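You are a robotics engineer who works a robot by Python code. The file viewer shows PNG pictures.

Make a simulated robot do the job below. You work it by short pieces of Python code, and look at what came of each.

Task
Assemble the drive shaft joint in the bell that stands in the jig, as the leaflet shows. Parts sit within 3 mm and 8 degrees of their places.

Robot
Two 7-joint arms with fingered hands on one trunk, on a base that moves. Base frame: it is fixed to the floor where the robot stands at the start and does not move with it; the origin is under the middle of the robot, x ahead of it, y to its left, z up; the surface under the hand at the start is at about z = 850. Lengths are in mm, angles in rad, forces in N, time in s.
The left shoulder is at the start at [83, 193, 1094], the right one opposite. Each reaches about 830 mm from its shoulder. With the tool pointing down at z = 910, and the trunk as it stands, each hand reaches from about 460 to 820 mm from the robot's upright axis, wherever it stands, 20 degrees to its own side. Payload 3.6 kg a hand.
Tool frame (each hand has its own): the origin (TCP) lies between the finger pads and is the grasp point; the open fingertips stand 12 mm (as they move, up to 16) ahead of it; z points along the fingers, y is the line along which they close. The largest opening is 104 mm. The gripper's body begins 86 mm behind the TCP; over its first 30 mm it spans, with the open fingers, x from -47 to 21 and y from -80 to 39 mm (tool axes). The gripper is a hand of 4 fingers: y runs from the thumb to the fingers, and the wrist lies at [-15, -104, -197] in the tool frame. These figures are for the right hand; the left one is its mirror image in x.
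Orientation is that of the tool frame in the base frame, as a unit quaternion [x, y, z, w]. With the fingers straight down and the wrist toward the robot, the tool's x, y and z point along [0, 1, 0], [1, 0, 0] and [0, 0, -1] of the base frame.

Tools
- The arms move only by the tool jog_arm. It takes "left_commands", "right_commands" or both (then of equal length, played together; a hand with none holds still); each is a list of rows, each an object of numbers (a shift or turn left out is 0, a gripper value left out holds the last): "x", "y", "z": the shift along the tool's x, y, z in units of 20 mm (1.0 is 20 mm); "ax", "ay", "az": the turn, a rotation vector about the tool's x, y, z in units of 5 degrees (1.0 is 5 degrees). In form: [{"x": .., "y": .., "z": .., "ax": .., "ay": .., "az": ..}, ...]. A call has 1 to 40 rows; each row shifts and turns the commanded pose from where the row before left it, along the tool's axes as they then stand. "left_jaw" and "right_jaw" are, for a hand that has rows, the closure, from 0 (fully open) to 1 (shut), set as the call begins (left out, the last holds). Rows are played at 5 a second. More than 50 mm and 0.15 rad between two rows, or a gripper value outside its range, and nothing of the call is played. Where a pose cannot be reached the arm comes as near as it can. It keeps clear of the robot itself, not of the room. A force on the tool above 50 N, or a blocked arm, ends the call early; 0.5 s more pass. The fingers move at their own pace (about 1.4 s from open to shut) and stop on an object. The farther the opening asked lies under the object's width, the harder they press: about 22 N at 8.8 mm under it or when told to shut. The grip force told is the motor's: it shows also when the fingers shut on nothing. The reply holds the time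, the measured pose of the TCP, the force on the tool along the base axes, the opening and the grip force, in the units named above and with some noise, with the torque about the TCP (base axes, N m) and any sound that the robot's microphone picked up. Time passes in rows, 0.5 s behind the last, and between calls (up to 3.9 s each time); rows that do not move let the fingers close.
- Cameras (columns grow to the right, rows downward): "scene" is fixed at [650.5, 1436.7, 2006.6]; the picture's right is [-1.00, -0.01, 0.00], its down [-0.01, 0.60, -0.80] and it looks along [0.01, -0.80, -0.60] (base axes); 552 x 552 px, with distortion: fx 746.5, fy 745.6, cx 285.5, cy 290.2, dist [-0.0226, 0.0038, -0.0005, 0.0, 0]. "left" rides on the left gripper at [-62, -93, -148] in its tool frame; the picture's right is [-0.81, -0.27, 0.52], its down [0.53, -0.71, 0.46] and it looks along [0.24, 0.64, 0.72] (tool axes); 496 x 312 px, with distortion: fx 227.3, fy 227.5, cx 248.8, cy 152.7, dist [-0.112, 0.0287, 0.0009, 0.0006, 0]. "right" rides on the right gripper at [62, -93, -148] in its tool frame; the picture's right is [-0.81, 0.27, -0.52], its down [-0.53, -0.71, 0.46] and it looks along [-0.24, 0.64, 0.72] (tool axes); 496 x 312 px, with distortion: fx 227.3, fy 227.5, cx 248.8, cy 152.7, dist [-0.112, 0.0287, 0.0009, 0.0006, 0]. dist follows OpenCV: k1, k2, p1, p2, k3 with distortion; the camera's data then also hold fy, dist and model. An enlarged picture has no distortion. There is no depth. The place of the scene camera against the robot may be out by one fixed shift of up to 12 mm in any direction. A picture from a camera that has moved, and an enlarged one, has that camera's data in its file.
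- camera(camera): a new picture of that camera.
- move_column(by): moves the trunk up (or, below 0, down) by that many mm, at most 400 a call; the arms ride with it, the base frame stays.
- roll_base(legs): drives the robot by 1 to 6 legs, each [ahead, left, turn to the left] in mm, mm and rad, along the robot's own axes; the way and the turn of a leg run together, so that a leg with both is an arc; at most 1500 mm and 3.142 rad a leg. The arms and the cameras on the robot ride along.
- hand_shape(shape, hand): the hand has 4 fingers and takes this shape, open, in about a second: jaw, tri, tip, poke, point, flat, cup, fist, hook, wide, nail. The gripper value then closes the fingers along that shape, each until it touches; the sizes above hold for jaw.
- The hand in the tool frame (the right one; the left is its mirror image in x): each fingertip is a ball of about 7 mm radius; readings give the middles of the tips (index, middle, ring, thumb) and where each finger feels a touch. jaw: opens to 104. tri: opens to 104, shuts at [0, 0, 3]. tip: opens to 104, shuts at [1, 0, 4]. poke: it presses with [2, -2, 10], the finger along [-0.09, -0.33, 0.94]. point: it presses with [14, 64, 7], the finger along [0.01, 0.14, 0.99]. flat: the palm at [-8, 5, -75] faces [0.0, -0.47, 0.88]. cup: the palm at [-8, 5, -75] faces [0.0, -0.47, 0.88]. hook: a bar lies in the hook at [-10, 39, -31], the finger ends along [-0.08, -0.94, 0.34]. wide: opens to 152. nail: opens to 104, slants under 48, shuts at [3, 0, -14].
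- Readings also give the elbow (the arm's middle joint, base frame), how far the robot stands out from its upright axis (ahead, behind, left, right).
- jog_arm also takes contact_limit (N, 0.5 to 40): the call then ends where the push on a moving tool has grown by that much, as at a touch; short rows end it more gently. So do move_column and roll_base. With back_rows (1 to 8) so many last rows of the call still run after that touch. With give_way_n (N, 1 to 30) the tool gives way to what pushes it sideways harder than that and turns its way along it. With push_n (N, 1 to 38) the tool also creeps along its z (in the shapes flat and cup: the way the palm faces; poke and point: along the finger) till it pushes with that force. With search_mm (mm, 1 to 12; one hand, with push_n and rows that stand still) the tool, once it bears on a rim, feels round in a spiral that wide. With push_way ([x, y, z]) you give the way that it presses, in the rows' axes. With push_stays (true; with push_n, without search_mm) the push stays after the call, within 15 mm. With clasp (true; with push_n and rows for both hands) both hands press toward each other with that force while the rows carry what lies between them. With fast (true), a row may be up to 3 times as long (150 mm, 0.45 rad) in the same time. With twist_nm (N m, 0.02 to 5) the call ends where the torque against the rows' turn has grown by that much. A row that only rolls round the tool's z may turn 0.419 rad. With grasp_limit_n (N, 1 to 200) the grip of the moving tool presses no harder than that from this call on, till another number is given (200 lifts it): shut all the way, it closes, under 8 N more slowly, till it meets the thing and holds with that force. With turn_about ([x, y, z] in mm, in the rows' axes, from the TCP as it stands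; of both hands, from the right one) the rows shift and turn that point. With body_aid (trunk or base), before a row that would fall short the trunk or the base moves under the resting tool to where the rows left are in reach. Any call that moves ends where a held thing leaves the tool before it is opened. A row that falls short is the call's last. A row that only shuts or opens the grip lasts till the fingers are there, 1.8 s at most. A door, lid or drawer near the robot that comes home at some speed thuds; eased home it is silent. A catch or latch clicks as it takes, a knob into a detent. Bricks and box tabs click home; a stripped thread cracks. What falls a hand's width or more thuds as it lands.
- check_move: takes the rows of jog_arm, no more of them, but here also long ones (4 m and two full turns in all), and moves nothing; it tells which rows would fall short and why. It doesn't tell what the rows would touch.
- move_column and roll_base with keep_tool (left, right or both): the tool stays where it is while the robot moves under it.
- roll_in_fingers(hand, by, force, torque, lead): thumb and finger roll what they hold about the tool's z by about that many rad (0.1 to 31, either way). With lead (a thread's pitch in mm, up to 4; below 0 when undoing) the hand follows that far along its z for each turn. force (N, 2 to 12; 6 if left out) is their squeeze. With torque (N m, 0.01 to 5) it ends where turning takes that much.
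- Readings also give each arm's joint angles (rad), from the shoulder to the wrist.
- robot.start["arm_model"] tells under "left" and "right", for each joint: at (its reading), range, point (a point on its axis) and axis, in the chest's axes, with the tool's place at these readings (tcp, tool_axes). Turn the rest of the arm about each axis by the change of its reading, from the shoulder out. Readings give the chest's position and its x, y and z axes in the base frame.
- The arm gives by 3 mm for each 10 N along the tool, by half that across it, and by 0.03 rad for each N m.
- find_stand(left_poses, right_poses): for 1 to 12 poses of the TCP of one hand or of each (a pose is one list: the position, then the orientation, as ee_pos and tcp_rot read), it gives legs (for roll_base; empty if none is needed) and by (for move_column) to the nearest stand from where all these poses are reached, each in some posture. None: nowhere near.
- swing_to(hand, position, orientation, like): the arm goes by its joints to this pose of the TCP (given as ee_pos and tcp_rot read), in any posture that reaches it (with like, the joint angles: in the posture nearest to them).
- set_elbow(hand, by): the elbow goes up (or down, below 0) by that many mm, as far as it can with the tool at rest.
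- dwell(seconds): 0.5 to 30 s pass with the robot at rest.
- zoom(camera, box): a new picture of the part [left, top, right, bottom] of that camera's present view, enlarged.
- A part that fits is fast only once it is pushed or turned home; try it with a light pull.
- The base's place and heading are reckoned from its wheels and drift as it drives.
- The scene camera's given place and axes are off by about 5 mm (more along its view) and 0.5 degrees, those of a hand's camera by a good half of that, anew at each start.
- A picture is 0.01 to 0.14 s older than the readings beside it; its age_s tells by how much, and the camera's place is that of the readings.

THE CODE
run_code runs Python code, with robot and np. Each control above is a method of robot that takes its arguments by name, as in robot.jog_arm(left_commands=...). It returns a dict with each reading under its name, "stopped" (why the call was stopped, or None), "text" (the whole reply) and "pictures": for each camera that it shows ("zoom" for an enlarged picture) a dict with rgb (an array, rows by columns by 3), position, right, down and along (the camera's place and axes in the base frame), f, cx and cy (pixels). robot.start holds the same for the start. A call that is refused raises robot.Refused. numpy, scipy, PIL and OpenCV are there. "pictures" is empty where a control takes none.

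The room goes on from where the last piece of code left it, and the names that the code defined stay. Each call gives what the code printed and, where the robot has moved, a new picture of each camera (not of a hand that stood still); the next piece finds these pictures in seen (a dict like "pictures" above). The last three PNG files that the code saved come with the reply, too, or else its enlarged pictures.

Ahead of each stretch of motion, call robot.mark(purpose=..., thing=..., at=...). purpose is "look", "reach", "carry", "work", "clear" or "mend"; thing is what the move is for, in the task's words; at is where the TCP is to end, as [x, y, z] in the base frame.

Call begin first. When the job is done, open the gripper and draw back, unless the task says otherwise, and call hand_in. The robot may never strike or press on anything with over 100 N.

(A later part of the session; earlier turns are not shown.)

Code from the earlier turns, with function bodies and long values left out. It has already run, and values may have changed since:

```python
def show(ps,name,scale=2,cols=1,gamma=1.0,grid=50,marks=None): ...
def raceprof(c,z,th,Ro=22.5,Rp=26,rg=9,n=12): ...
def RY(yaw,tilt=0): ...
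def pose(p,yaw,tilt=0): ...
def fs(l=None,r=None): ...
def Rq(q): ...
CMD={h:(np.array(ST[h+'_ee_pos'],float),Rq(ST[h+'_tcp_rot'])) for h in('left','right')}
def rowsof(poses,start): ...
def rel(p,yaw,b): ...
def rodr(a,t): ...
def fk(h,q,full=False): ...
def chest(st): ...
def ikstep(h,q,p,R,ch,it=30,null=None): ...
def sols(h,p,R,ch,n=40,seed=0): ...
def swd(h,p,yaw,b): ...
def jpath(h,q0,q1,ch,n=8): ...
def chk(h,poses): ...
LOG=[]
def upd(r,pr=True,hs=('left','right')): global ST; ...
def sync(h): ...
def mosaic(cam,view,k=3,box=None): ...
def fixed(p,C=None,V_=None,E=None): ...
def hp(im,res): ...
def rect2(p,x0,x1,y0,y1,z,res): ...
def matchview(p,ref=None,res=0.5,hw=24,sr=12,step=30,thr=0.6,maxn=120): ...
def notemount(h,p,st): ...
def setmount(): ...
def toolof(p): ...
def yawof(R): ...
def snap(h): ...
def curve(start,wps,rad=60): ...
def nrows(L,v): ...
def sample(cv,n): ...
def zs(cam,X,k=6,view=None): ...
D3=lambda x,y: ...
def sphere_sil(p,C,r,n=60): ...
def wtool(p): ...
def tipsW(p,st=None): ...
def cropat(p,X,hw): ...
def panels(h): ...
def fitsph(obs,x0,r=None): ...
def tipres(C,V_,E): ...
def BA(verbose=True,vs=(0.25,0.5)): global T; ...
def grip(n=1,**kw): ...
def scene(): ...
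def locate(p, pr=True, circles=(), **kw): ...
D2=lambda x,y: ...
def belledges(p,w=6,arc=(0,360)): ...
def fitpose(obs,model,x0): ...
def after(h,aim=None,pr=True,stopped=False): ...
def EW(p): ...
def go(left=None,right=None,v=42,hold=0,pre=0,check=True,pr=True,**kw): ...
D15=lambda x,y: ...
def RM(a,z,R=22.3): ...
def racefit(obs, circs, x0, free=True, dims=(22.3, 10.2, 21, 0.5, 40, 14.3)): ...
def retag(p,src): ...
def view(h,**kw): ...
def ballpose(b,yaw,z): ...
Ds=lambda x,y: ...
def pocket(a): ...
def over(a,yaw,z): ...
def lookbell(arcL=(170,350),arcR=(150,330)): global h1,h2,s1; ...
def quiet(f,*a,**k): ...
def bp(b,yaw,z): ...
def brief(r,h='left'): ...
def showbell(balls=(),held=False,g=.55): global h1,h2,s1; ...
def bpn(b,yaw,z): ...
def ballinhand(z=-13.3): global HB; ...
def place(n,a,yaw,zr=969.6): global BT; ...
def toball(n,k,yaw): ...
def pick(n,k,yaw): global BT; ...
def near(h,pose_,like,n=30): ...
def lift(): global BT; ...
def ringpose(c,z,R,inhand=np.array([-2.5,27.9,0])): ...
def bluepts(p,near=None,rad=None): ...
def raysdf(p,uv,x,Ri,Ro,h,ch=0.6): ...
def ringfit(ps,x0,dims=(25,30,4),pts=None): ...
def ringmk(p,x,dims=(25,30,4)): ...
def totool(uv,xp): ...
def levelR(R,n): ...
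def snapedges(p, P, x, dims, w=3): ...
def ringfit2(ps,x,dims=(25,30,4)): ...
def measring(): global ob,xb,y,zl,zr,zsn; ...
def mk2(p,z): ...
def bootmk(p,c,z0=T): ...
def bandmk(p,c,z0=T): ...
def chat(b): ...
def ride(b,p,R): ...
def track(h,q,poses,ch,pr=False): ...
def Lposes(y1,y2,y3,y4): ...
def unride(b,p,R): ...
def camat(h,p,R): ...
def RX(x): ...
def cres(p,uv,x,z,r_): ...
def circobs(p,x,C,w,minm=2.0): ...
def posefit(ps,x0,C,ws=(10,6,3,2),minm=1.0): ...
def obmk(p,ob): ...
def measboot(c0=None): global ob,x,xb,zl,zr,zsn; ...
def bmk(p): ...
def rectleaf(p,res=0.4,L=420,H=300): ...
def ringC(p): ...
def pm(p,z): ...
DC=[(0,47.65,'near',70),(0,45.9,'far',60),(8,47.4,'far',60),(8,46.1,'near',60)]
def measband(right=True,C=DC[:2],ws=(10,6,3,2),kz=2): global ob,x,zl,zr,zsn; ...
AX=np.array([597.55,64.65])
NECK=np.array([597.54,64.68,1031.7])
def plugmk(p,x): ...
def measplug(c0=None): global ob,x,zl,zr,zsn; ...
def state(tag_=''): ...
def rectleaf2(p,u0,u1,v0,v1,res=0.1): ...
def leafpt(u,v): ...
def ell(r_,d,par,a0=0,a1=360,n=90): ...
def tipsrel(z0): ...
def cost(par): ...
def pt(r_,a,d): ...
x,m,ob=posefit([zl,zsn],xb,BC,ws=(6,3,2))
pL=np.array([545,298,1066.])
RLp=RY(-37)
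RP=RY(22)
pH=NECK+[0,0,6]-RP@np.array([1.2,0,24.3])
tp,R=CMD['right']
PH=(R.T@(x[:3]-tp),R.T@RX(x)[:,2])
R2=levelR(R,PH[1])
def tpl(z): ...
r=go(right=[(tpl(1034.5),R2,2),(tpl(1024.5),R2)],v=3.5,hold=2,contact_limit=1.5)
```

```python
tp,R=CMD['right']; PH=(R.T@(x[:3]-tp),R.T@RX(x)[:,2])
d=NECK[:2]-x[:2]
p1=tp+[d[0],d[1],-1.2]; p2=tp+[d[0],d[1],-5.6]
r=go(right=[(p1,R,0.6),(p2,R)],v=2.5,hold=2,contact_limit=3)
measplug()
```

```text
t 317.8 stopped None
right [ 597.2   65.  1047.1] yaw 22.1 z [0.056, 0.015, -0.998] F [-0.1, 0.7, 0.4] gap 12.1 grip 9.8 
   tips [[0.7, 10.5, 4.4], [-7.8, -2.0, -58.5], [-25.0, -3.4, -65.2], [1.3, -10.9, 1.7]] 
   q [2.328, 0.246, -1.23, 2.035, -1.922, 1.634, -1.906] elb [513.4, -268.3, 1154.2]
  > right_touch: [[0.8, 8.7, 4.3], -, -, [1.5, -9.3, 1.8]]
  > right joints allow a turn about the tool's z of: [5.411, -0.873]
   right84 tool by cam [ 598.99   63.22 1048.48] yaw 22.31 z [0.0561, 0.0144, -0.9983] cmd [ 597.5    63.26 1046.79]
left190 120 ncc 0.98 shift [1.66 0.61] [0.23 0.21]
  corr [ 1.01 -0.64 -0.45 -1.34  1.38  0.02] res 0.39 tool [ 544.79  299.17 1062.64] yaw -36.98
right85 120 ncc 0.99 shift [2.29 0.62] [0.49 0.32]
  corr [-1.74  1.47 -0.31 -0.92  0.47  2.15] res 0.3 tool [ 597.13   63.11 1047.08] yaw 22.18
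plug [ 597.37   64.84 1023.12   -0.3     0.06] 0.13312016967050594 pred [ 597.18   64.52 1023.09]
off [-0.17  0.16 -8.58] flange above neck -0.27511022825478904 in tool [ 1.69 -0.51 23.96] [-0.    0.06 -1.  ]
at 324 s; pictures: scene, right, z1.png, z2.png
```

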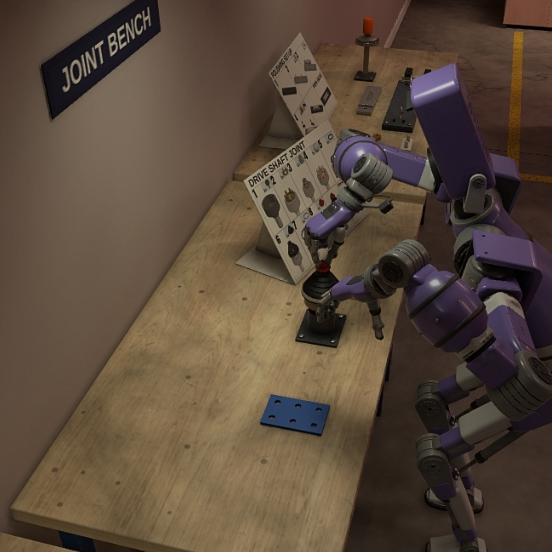

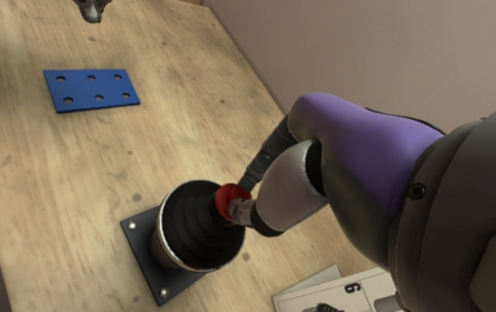

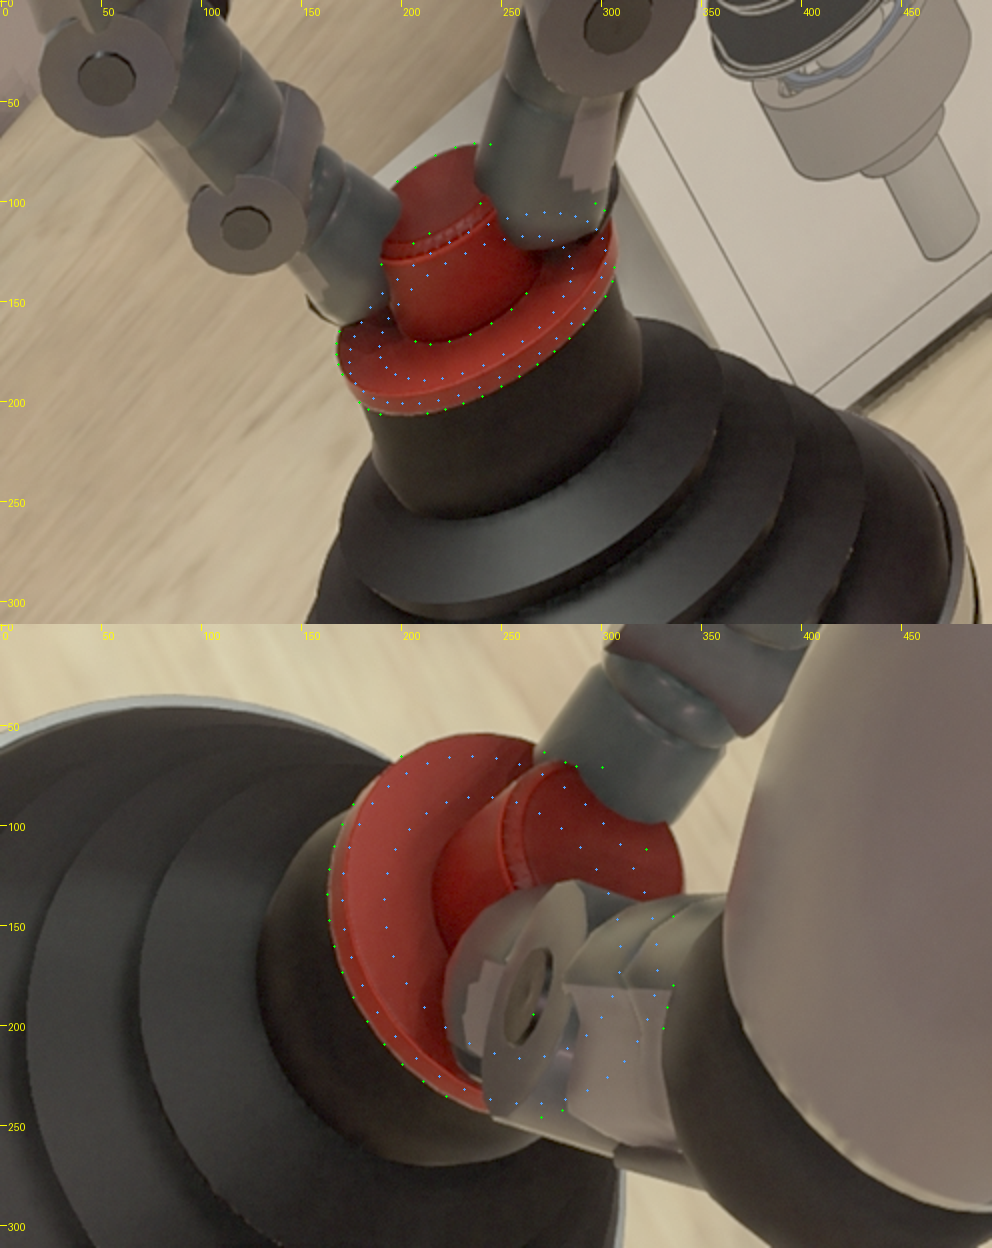

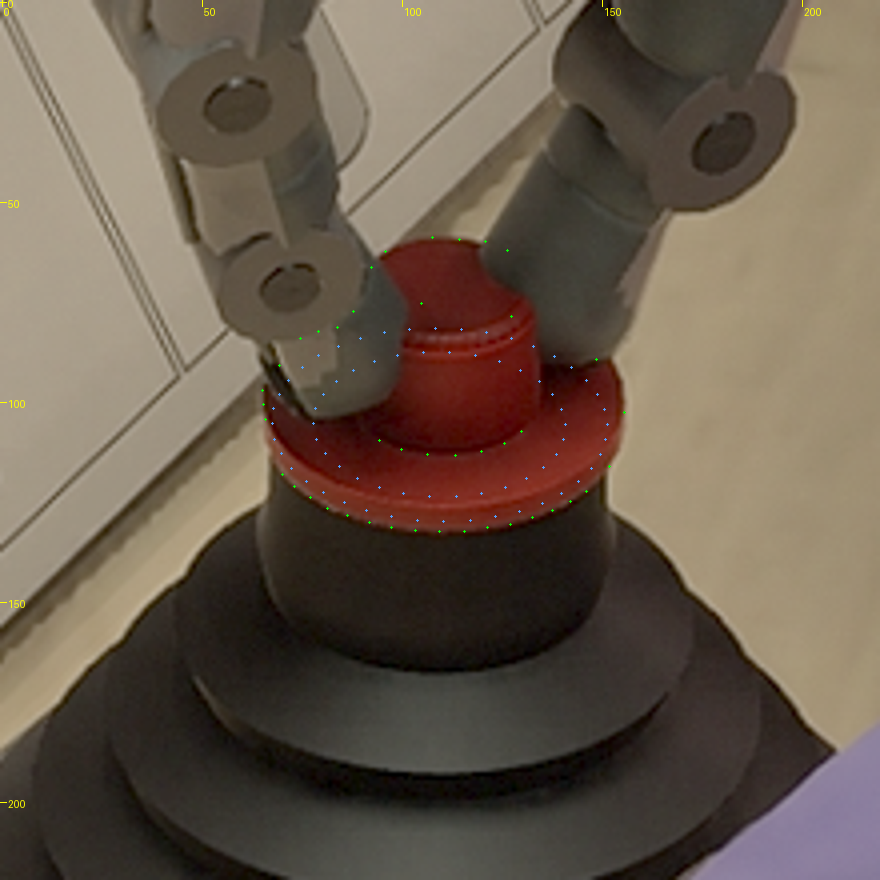

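```python
robot.mark(purpose='work',thing='red plug',at=[597.2,64.5,1046.0])
r=upd(robot.jog_arm(right_commands=[{}]*7,right_jaw=1.0,grasp_limit_n=14,push_n=10),True,['right'])
measplug([597.5,64.7,1023])
```

```text
t 325.8 stopped None
right [ 596.    65.2 1046.1] yaw 22.0 z [0.061, 0.019, -0.998] F [-0.3, -2.7, 10.0] gap 10.9 grip 14.3 
   tips [[0.7, 10.5, 4.4], [-7.8, -2.0, -58.5], [-25.0, -3.4, -65.2], [1.3, -10.9, 1.7]] 
   q [2.323, 0.248, -1.234, 2.04, -1.929, 1.63, -1.901] elb [515.2, -267.2, 1155.6]
  > right_touch: [[1.0, 8.7, 3.7], -, -, [2.4, -9.6, 4.0]]
  > right joints allow a turn about the tool's z of: [5.411, -0.873]
  > heard: snap
left191 120 ncc 0.98 shift [2.34 0.  ] [0.42 0.34]
  corr [ 1.42  0.21 -0.18 -0.82  1.47  1.07] res 0.35 tool [ 544.23  298.82 1062.98] yaw -36.97
right86 120 ncc 0.99 shift [0.49 1.88] [0.26 0.23]
  corr [ 0.55  1.56  0.43 -0.51 -0.12  0.69] res 0.29 tool [ 596.87   62.9  1045.74] yaw 22.10
plug [ 596.93   64.6  1022.89   -0.37    1.09] 0.10796096405365486 pred [ 597.5   64.7 1023. ]
off [-0.61 -0.08 -8.81] flange above neck -0.5072543697322089 in tool [ 1.67 -0.74 22.84] [-0.01  0.08 -1.  ]
at 332 s; pictures: scene, z1.png, z2.png
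```

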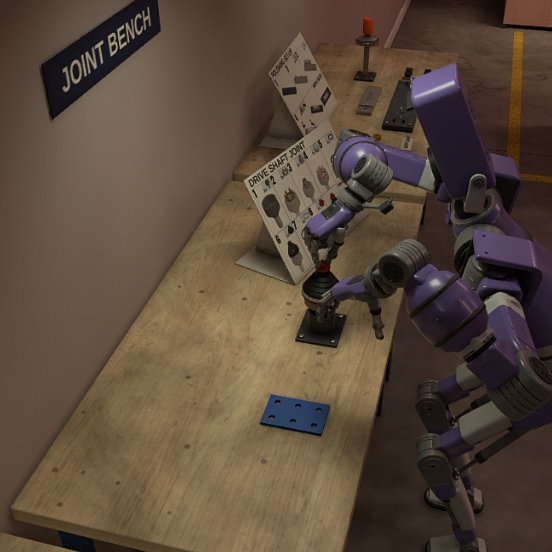

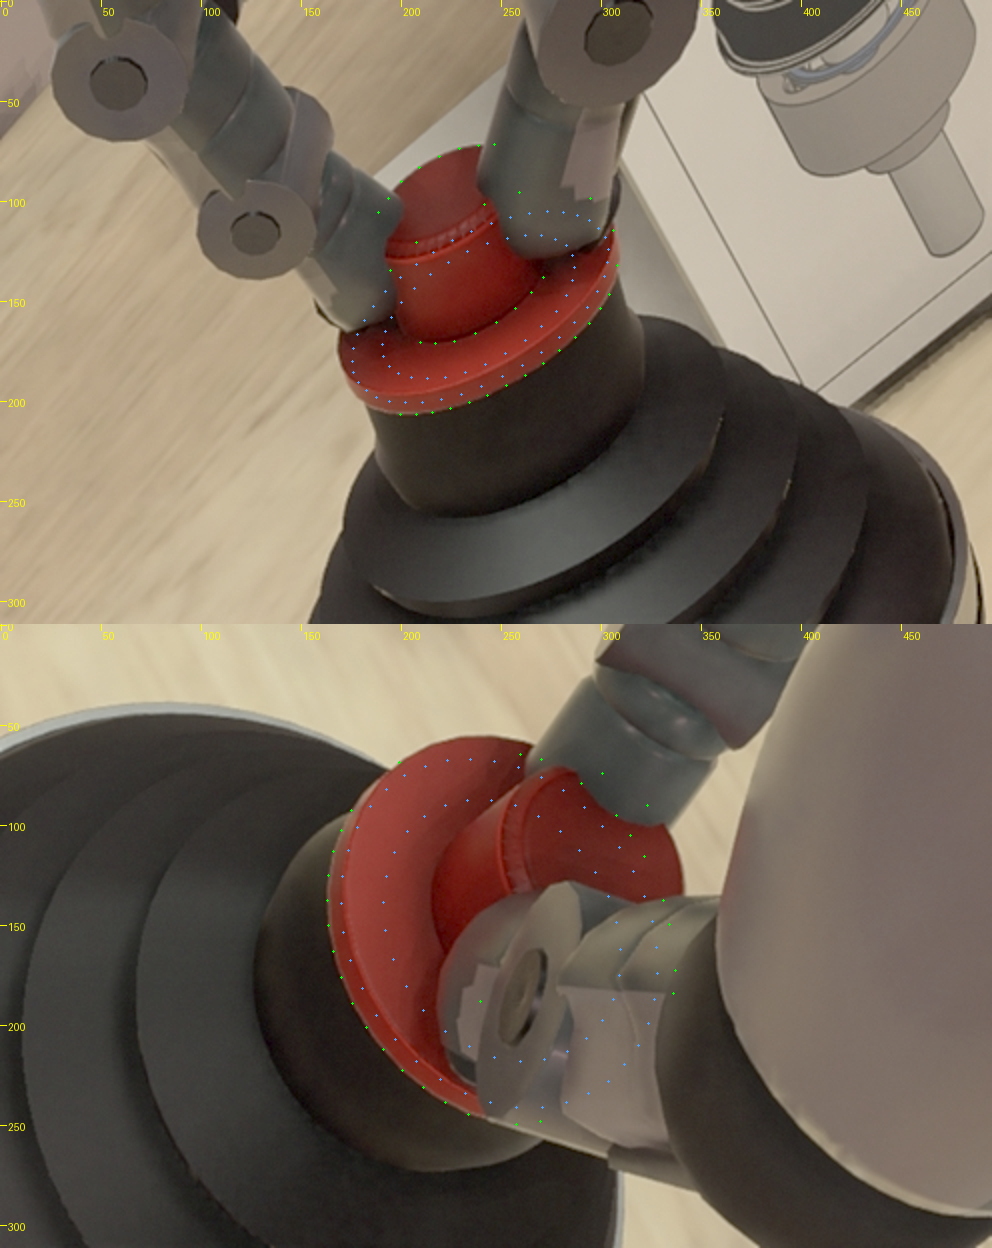

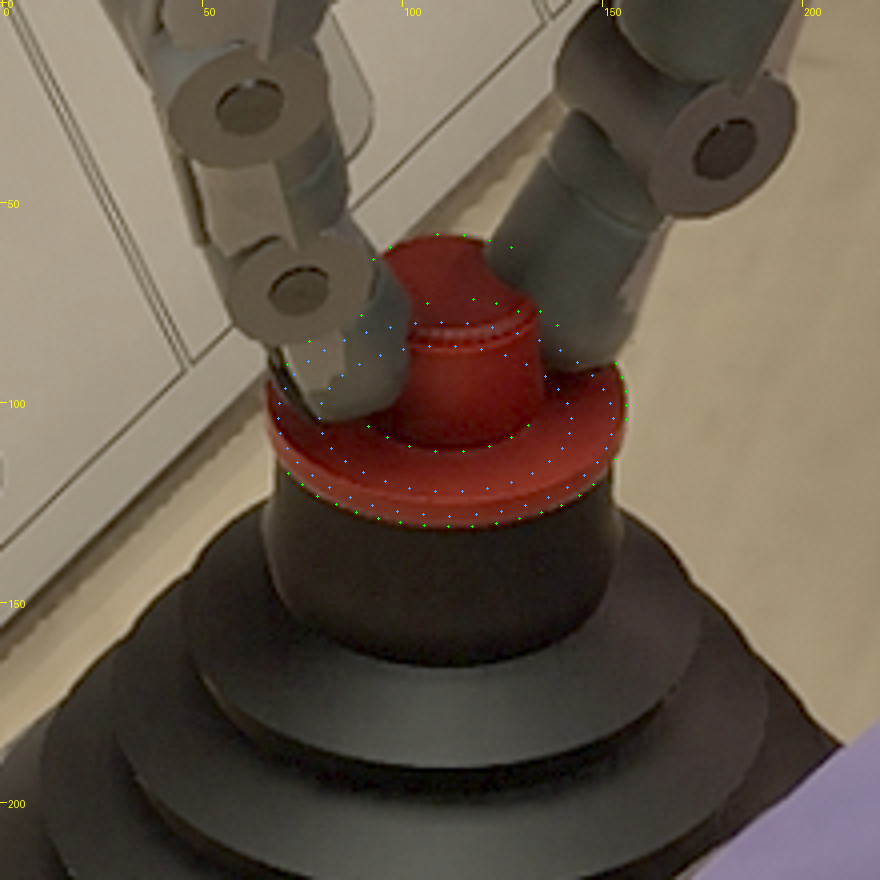

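```python
tp,R=CMD['right']
robot.mark(purpose='clear',thing='red plug',at=[585,-120,1085])
head=[(tp+[0,0,1.2],R),(tp+[0,0,2.4],R),(tp+[0,0,3.0],R)]
c=curve(head[-1],[(tp+[0,0,40],R,15),(np.array([585,-120,1085.]),RY(30))])
n=nrows(c[0][-1],35); ps=head+list(sample(c,n))
rows=rowsof(ps,CMD['right'])
print(robot.check_move(right_commands=rows)['text'][:400]); print(len(rows)); print([np.round(p[0],1).tolist() for p in ps])
r=upd(robot.jog_arm(right_commands=rows,right_jaw=0.4),True,['right'])
after('right',ps[-1],True,bool(r['stopped']))
xb=state()
```

```text
every row is in reach
right fingertips at the last pose, as now bent (base frame): [[592.0, -112.0, 1077.0], [587.0, -126.0, 1139.0], [593.0, -141.0, 1147.0], [574.0, -122.0, 1079.0]]
12
[[596.9, 62.9, 1046.9], [596.9, 62.9, 1048.1], [596.9, 62.9, 1048.7], [596.9, 62.9, 1056.4], [596.8, 61.2, 1079.1], [594.9, 33.0, 1085.6], [592.9, 2.4, 1085.5], [591.0, -28.2, 1085.4], [589.0, -58.8, 1085.2], [587.0, -89.4, 1085.1], [585.5, -112.4, 1085.0], [585.0, -120.0, 1085.0]]
t 335.3 stopped None
right [ 583.3 -118.3 1080.9] yaw 29.7 z [0.002, -0.001, -1.0] F [0.1, 0.3, -0.4] gap 62.0 grip 0.1 
   tips [[-0.2, 38.2, 4.1], [-8.7, -3.3, -47.4], [-24.0, -7.0, -55.8], [1.1, -38.6, 3.0]] 
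   q [2.225, 0.806, -0.958, 2.149, -1.585, 1.611, -2.436] elb [423.1, -416.8, 1126.6]
  > right joints allow a turn about the tool's z of: [2.269, -0.524]
   right87 tool by cam [ 586.17 -120.3  1080.91] yaw 29.71 z [-0.0009, -0.001, -1.0] cmd [ 585. -120. 1085.]
left192 120 ncc 0.99 shift [ 1.51 -1.36] [0.58 0.53]
  corr [ 0.83  0.61  0.67 -2.07  1.56  0.22] res 0.34 tool [ 544.69  299.01 1062.76] yaw -36.97
boot [597.48  64.79 963.55   0.07  -0.07] 0.08026493899132736
at 339 s; pictures: scene, right, z1.png, z2.png
```

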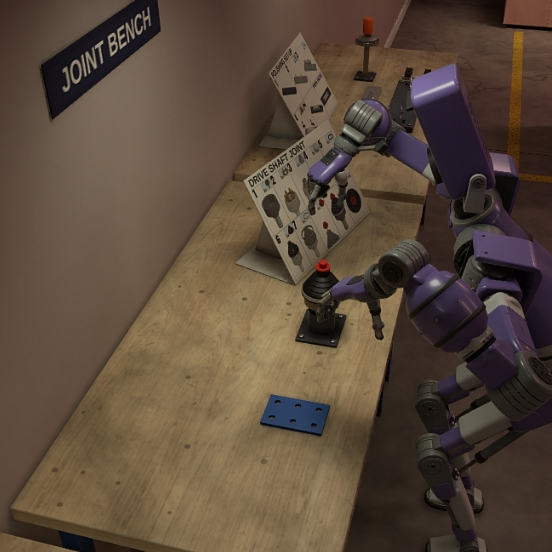

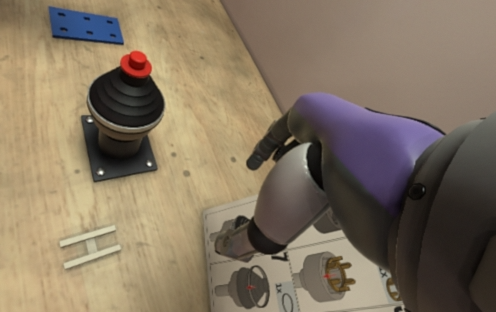

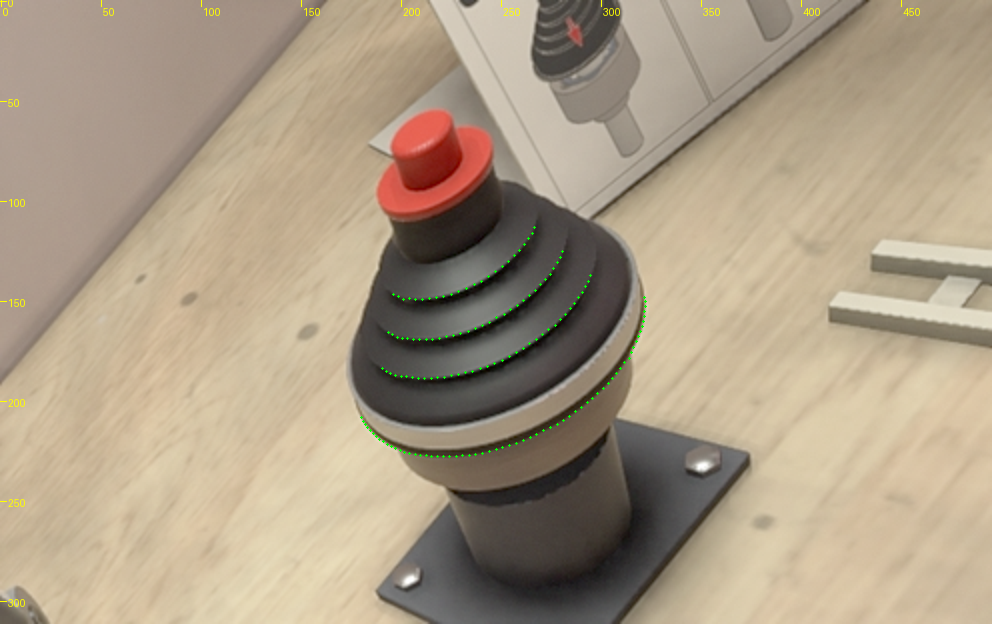

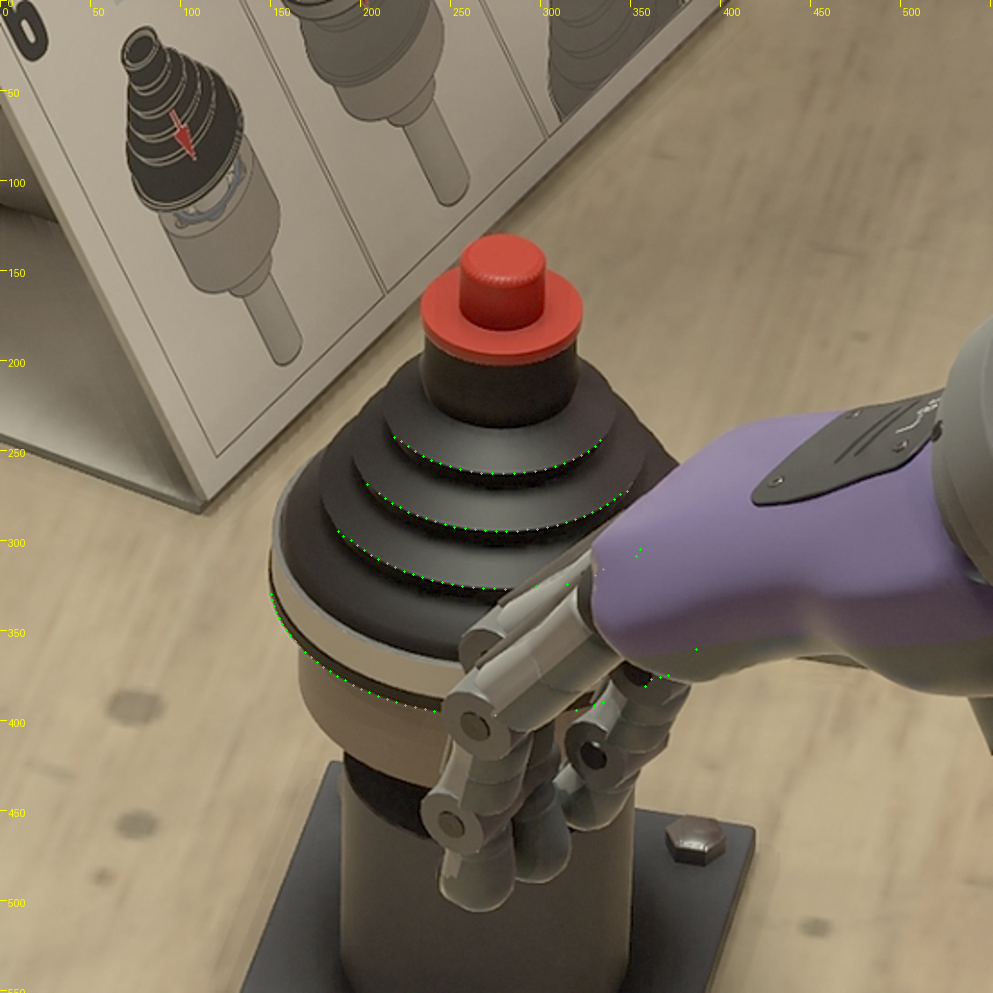

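```python
measplug([597.5,64.7,1023])
from PIL import Image
z=robot.zoom(camera='scene',box=[235,120,395,280])['pictures']['zoom']['rgb']
Image.fromarray(z).resize((1100,1100),Image.LANCZOS).save('leaf.png')
print([ (l.get('time_s'),[s for s in l['text'].split('\n') if 'heard' in s]) for l in LOG if 'heard' in l.get('text','')])
```

```text
left193 120 ncc 0.99 shift [ 1.57 -1.35] [0.61 0.56]
  corr [ 0.87  0.55  0.61 -2.25  1.46  0.28] res 0.35 tool [ 544.64  299.   1062.82] yaw -36.96
right88 120 ncc 0.99 shift [0.5  1.04] [0.18 0.28]
  corr [-0.76  0.86 -0.22 -0.46  1.53  0.04] res 0.34 tool [ 585.4  -120.61 1080.54] yaw 29.61
plug [ 597.76   64.13 1023.05   -1.88   -1.05] 0.15364806539129405 pred [ 597.5   64.7 1023. ]
off [ 0.22 -0.55 -8.65] flange above neck -0.35076838098507324 in tool [154.63 102.08  57.04] [ 0.04 -0.   -1.  ]
[(184.4, ['heard: snap']), (222.1, ['heard: snap']), (225.2, ['heard: pop']), (233.5, ['heard: pop']), (239.0, ['heard: snap']), (244.8, ['heard: pop']), (260.4, ['heard: snap']), (272.4, ['heard: snap']), (281.8, ['heard: snap']), (325.8, ['heard: snap'])]
at 348 s; pictures: z1.png, z2.png, leaf.png
```

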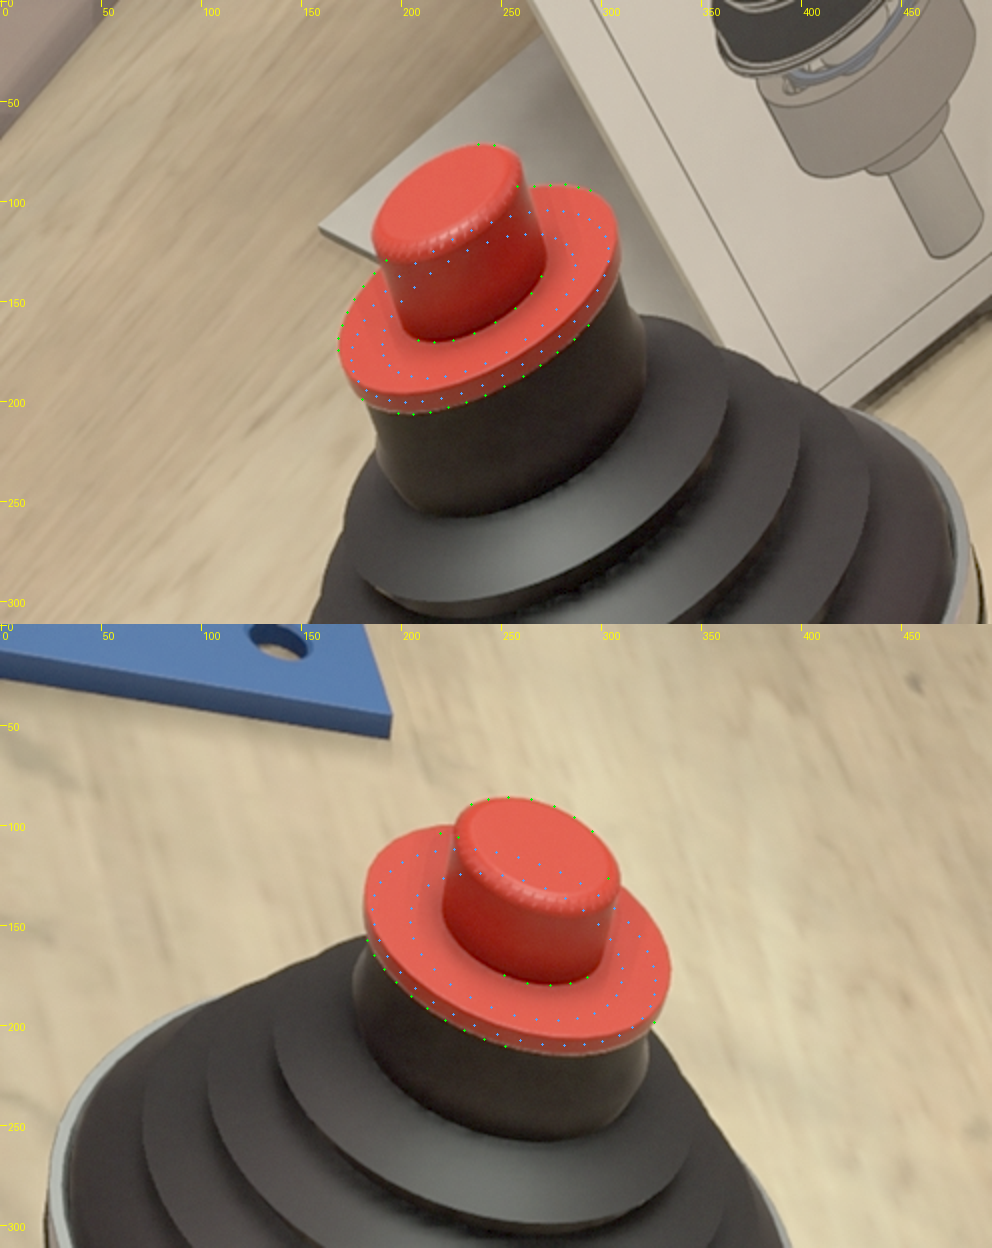

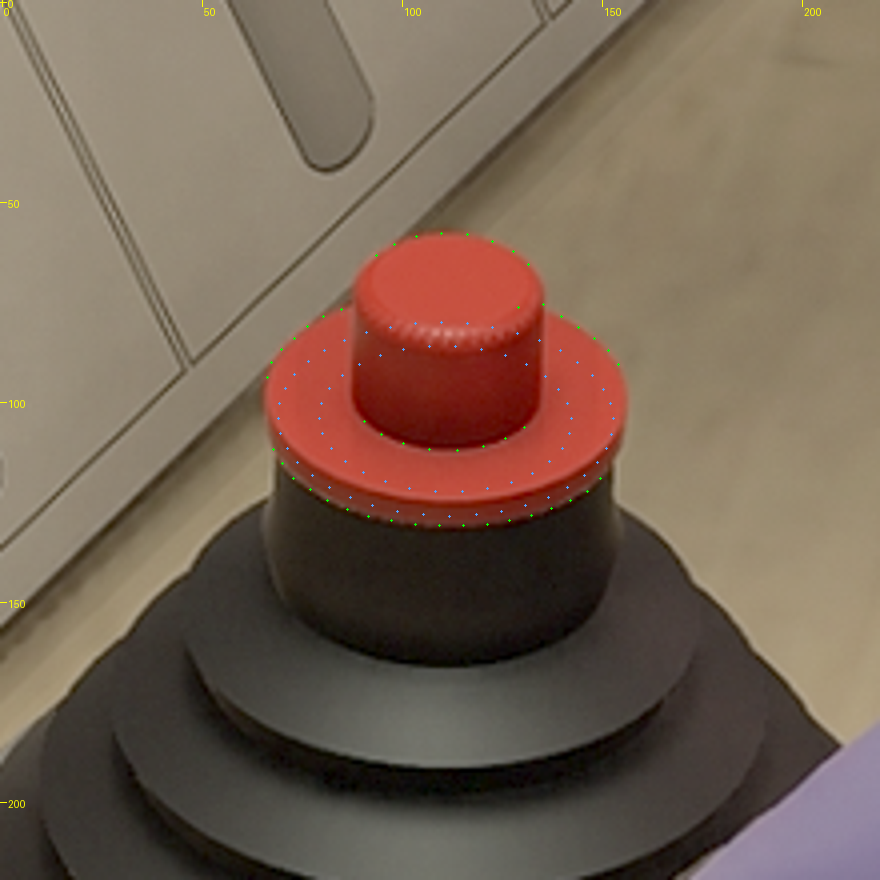

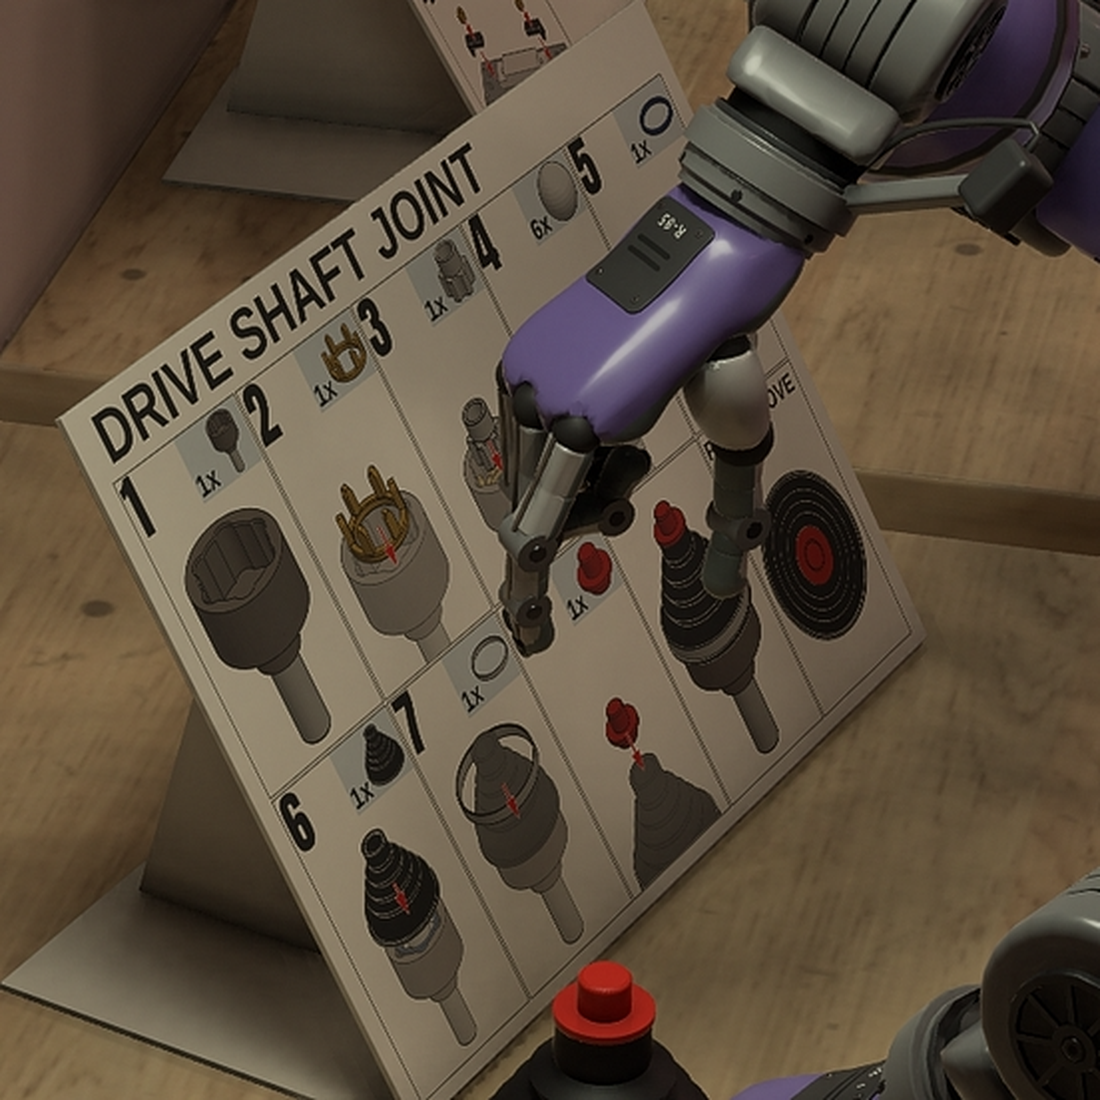

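```python
c=np.array([*AX,966.6])
zl=zs('left',c+[0,0,4],3); zsn=zs('scene',c+[0,0,10],6); zr=zs('right',c,3)
xd,m,ob=posefit([zl,zsn,zr],[*c,0,0],DC[:2],ws=(5,3,2)); print('band',xd,m,'off',xd[:2]-np.array(AX))
show([zl,zr],'z1.png',2,gamma=0.7,marks=[obmk(p,ob) for p in (zl,zr)])
```

```text
band [597.05  64.37 966.51  -0.61   0.66] 0.08416832433364135 off [-0.5  -0.28]
at 351 s; pictures: z1.png
```

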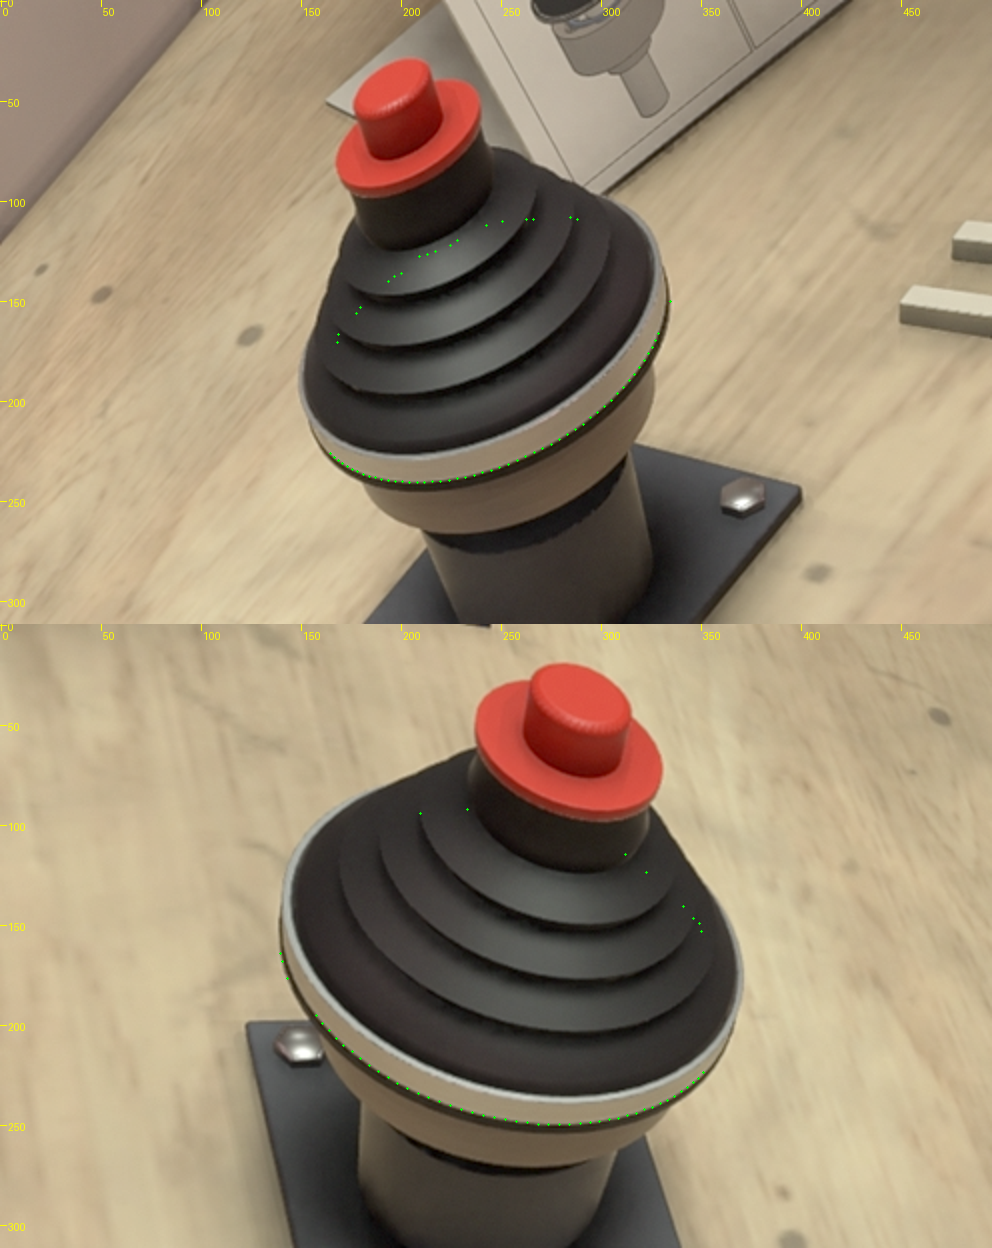

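Request:
hand_in()

```text
Handed in.
```

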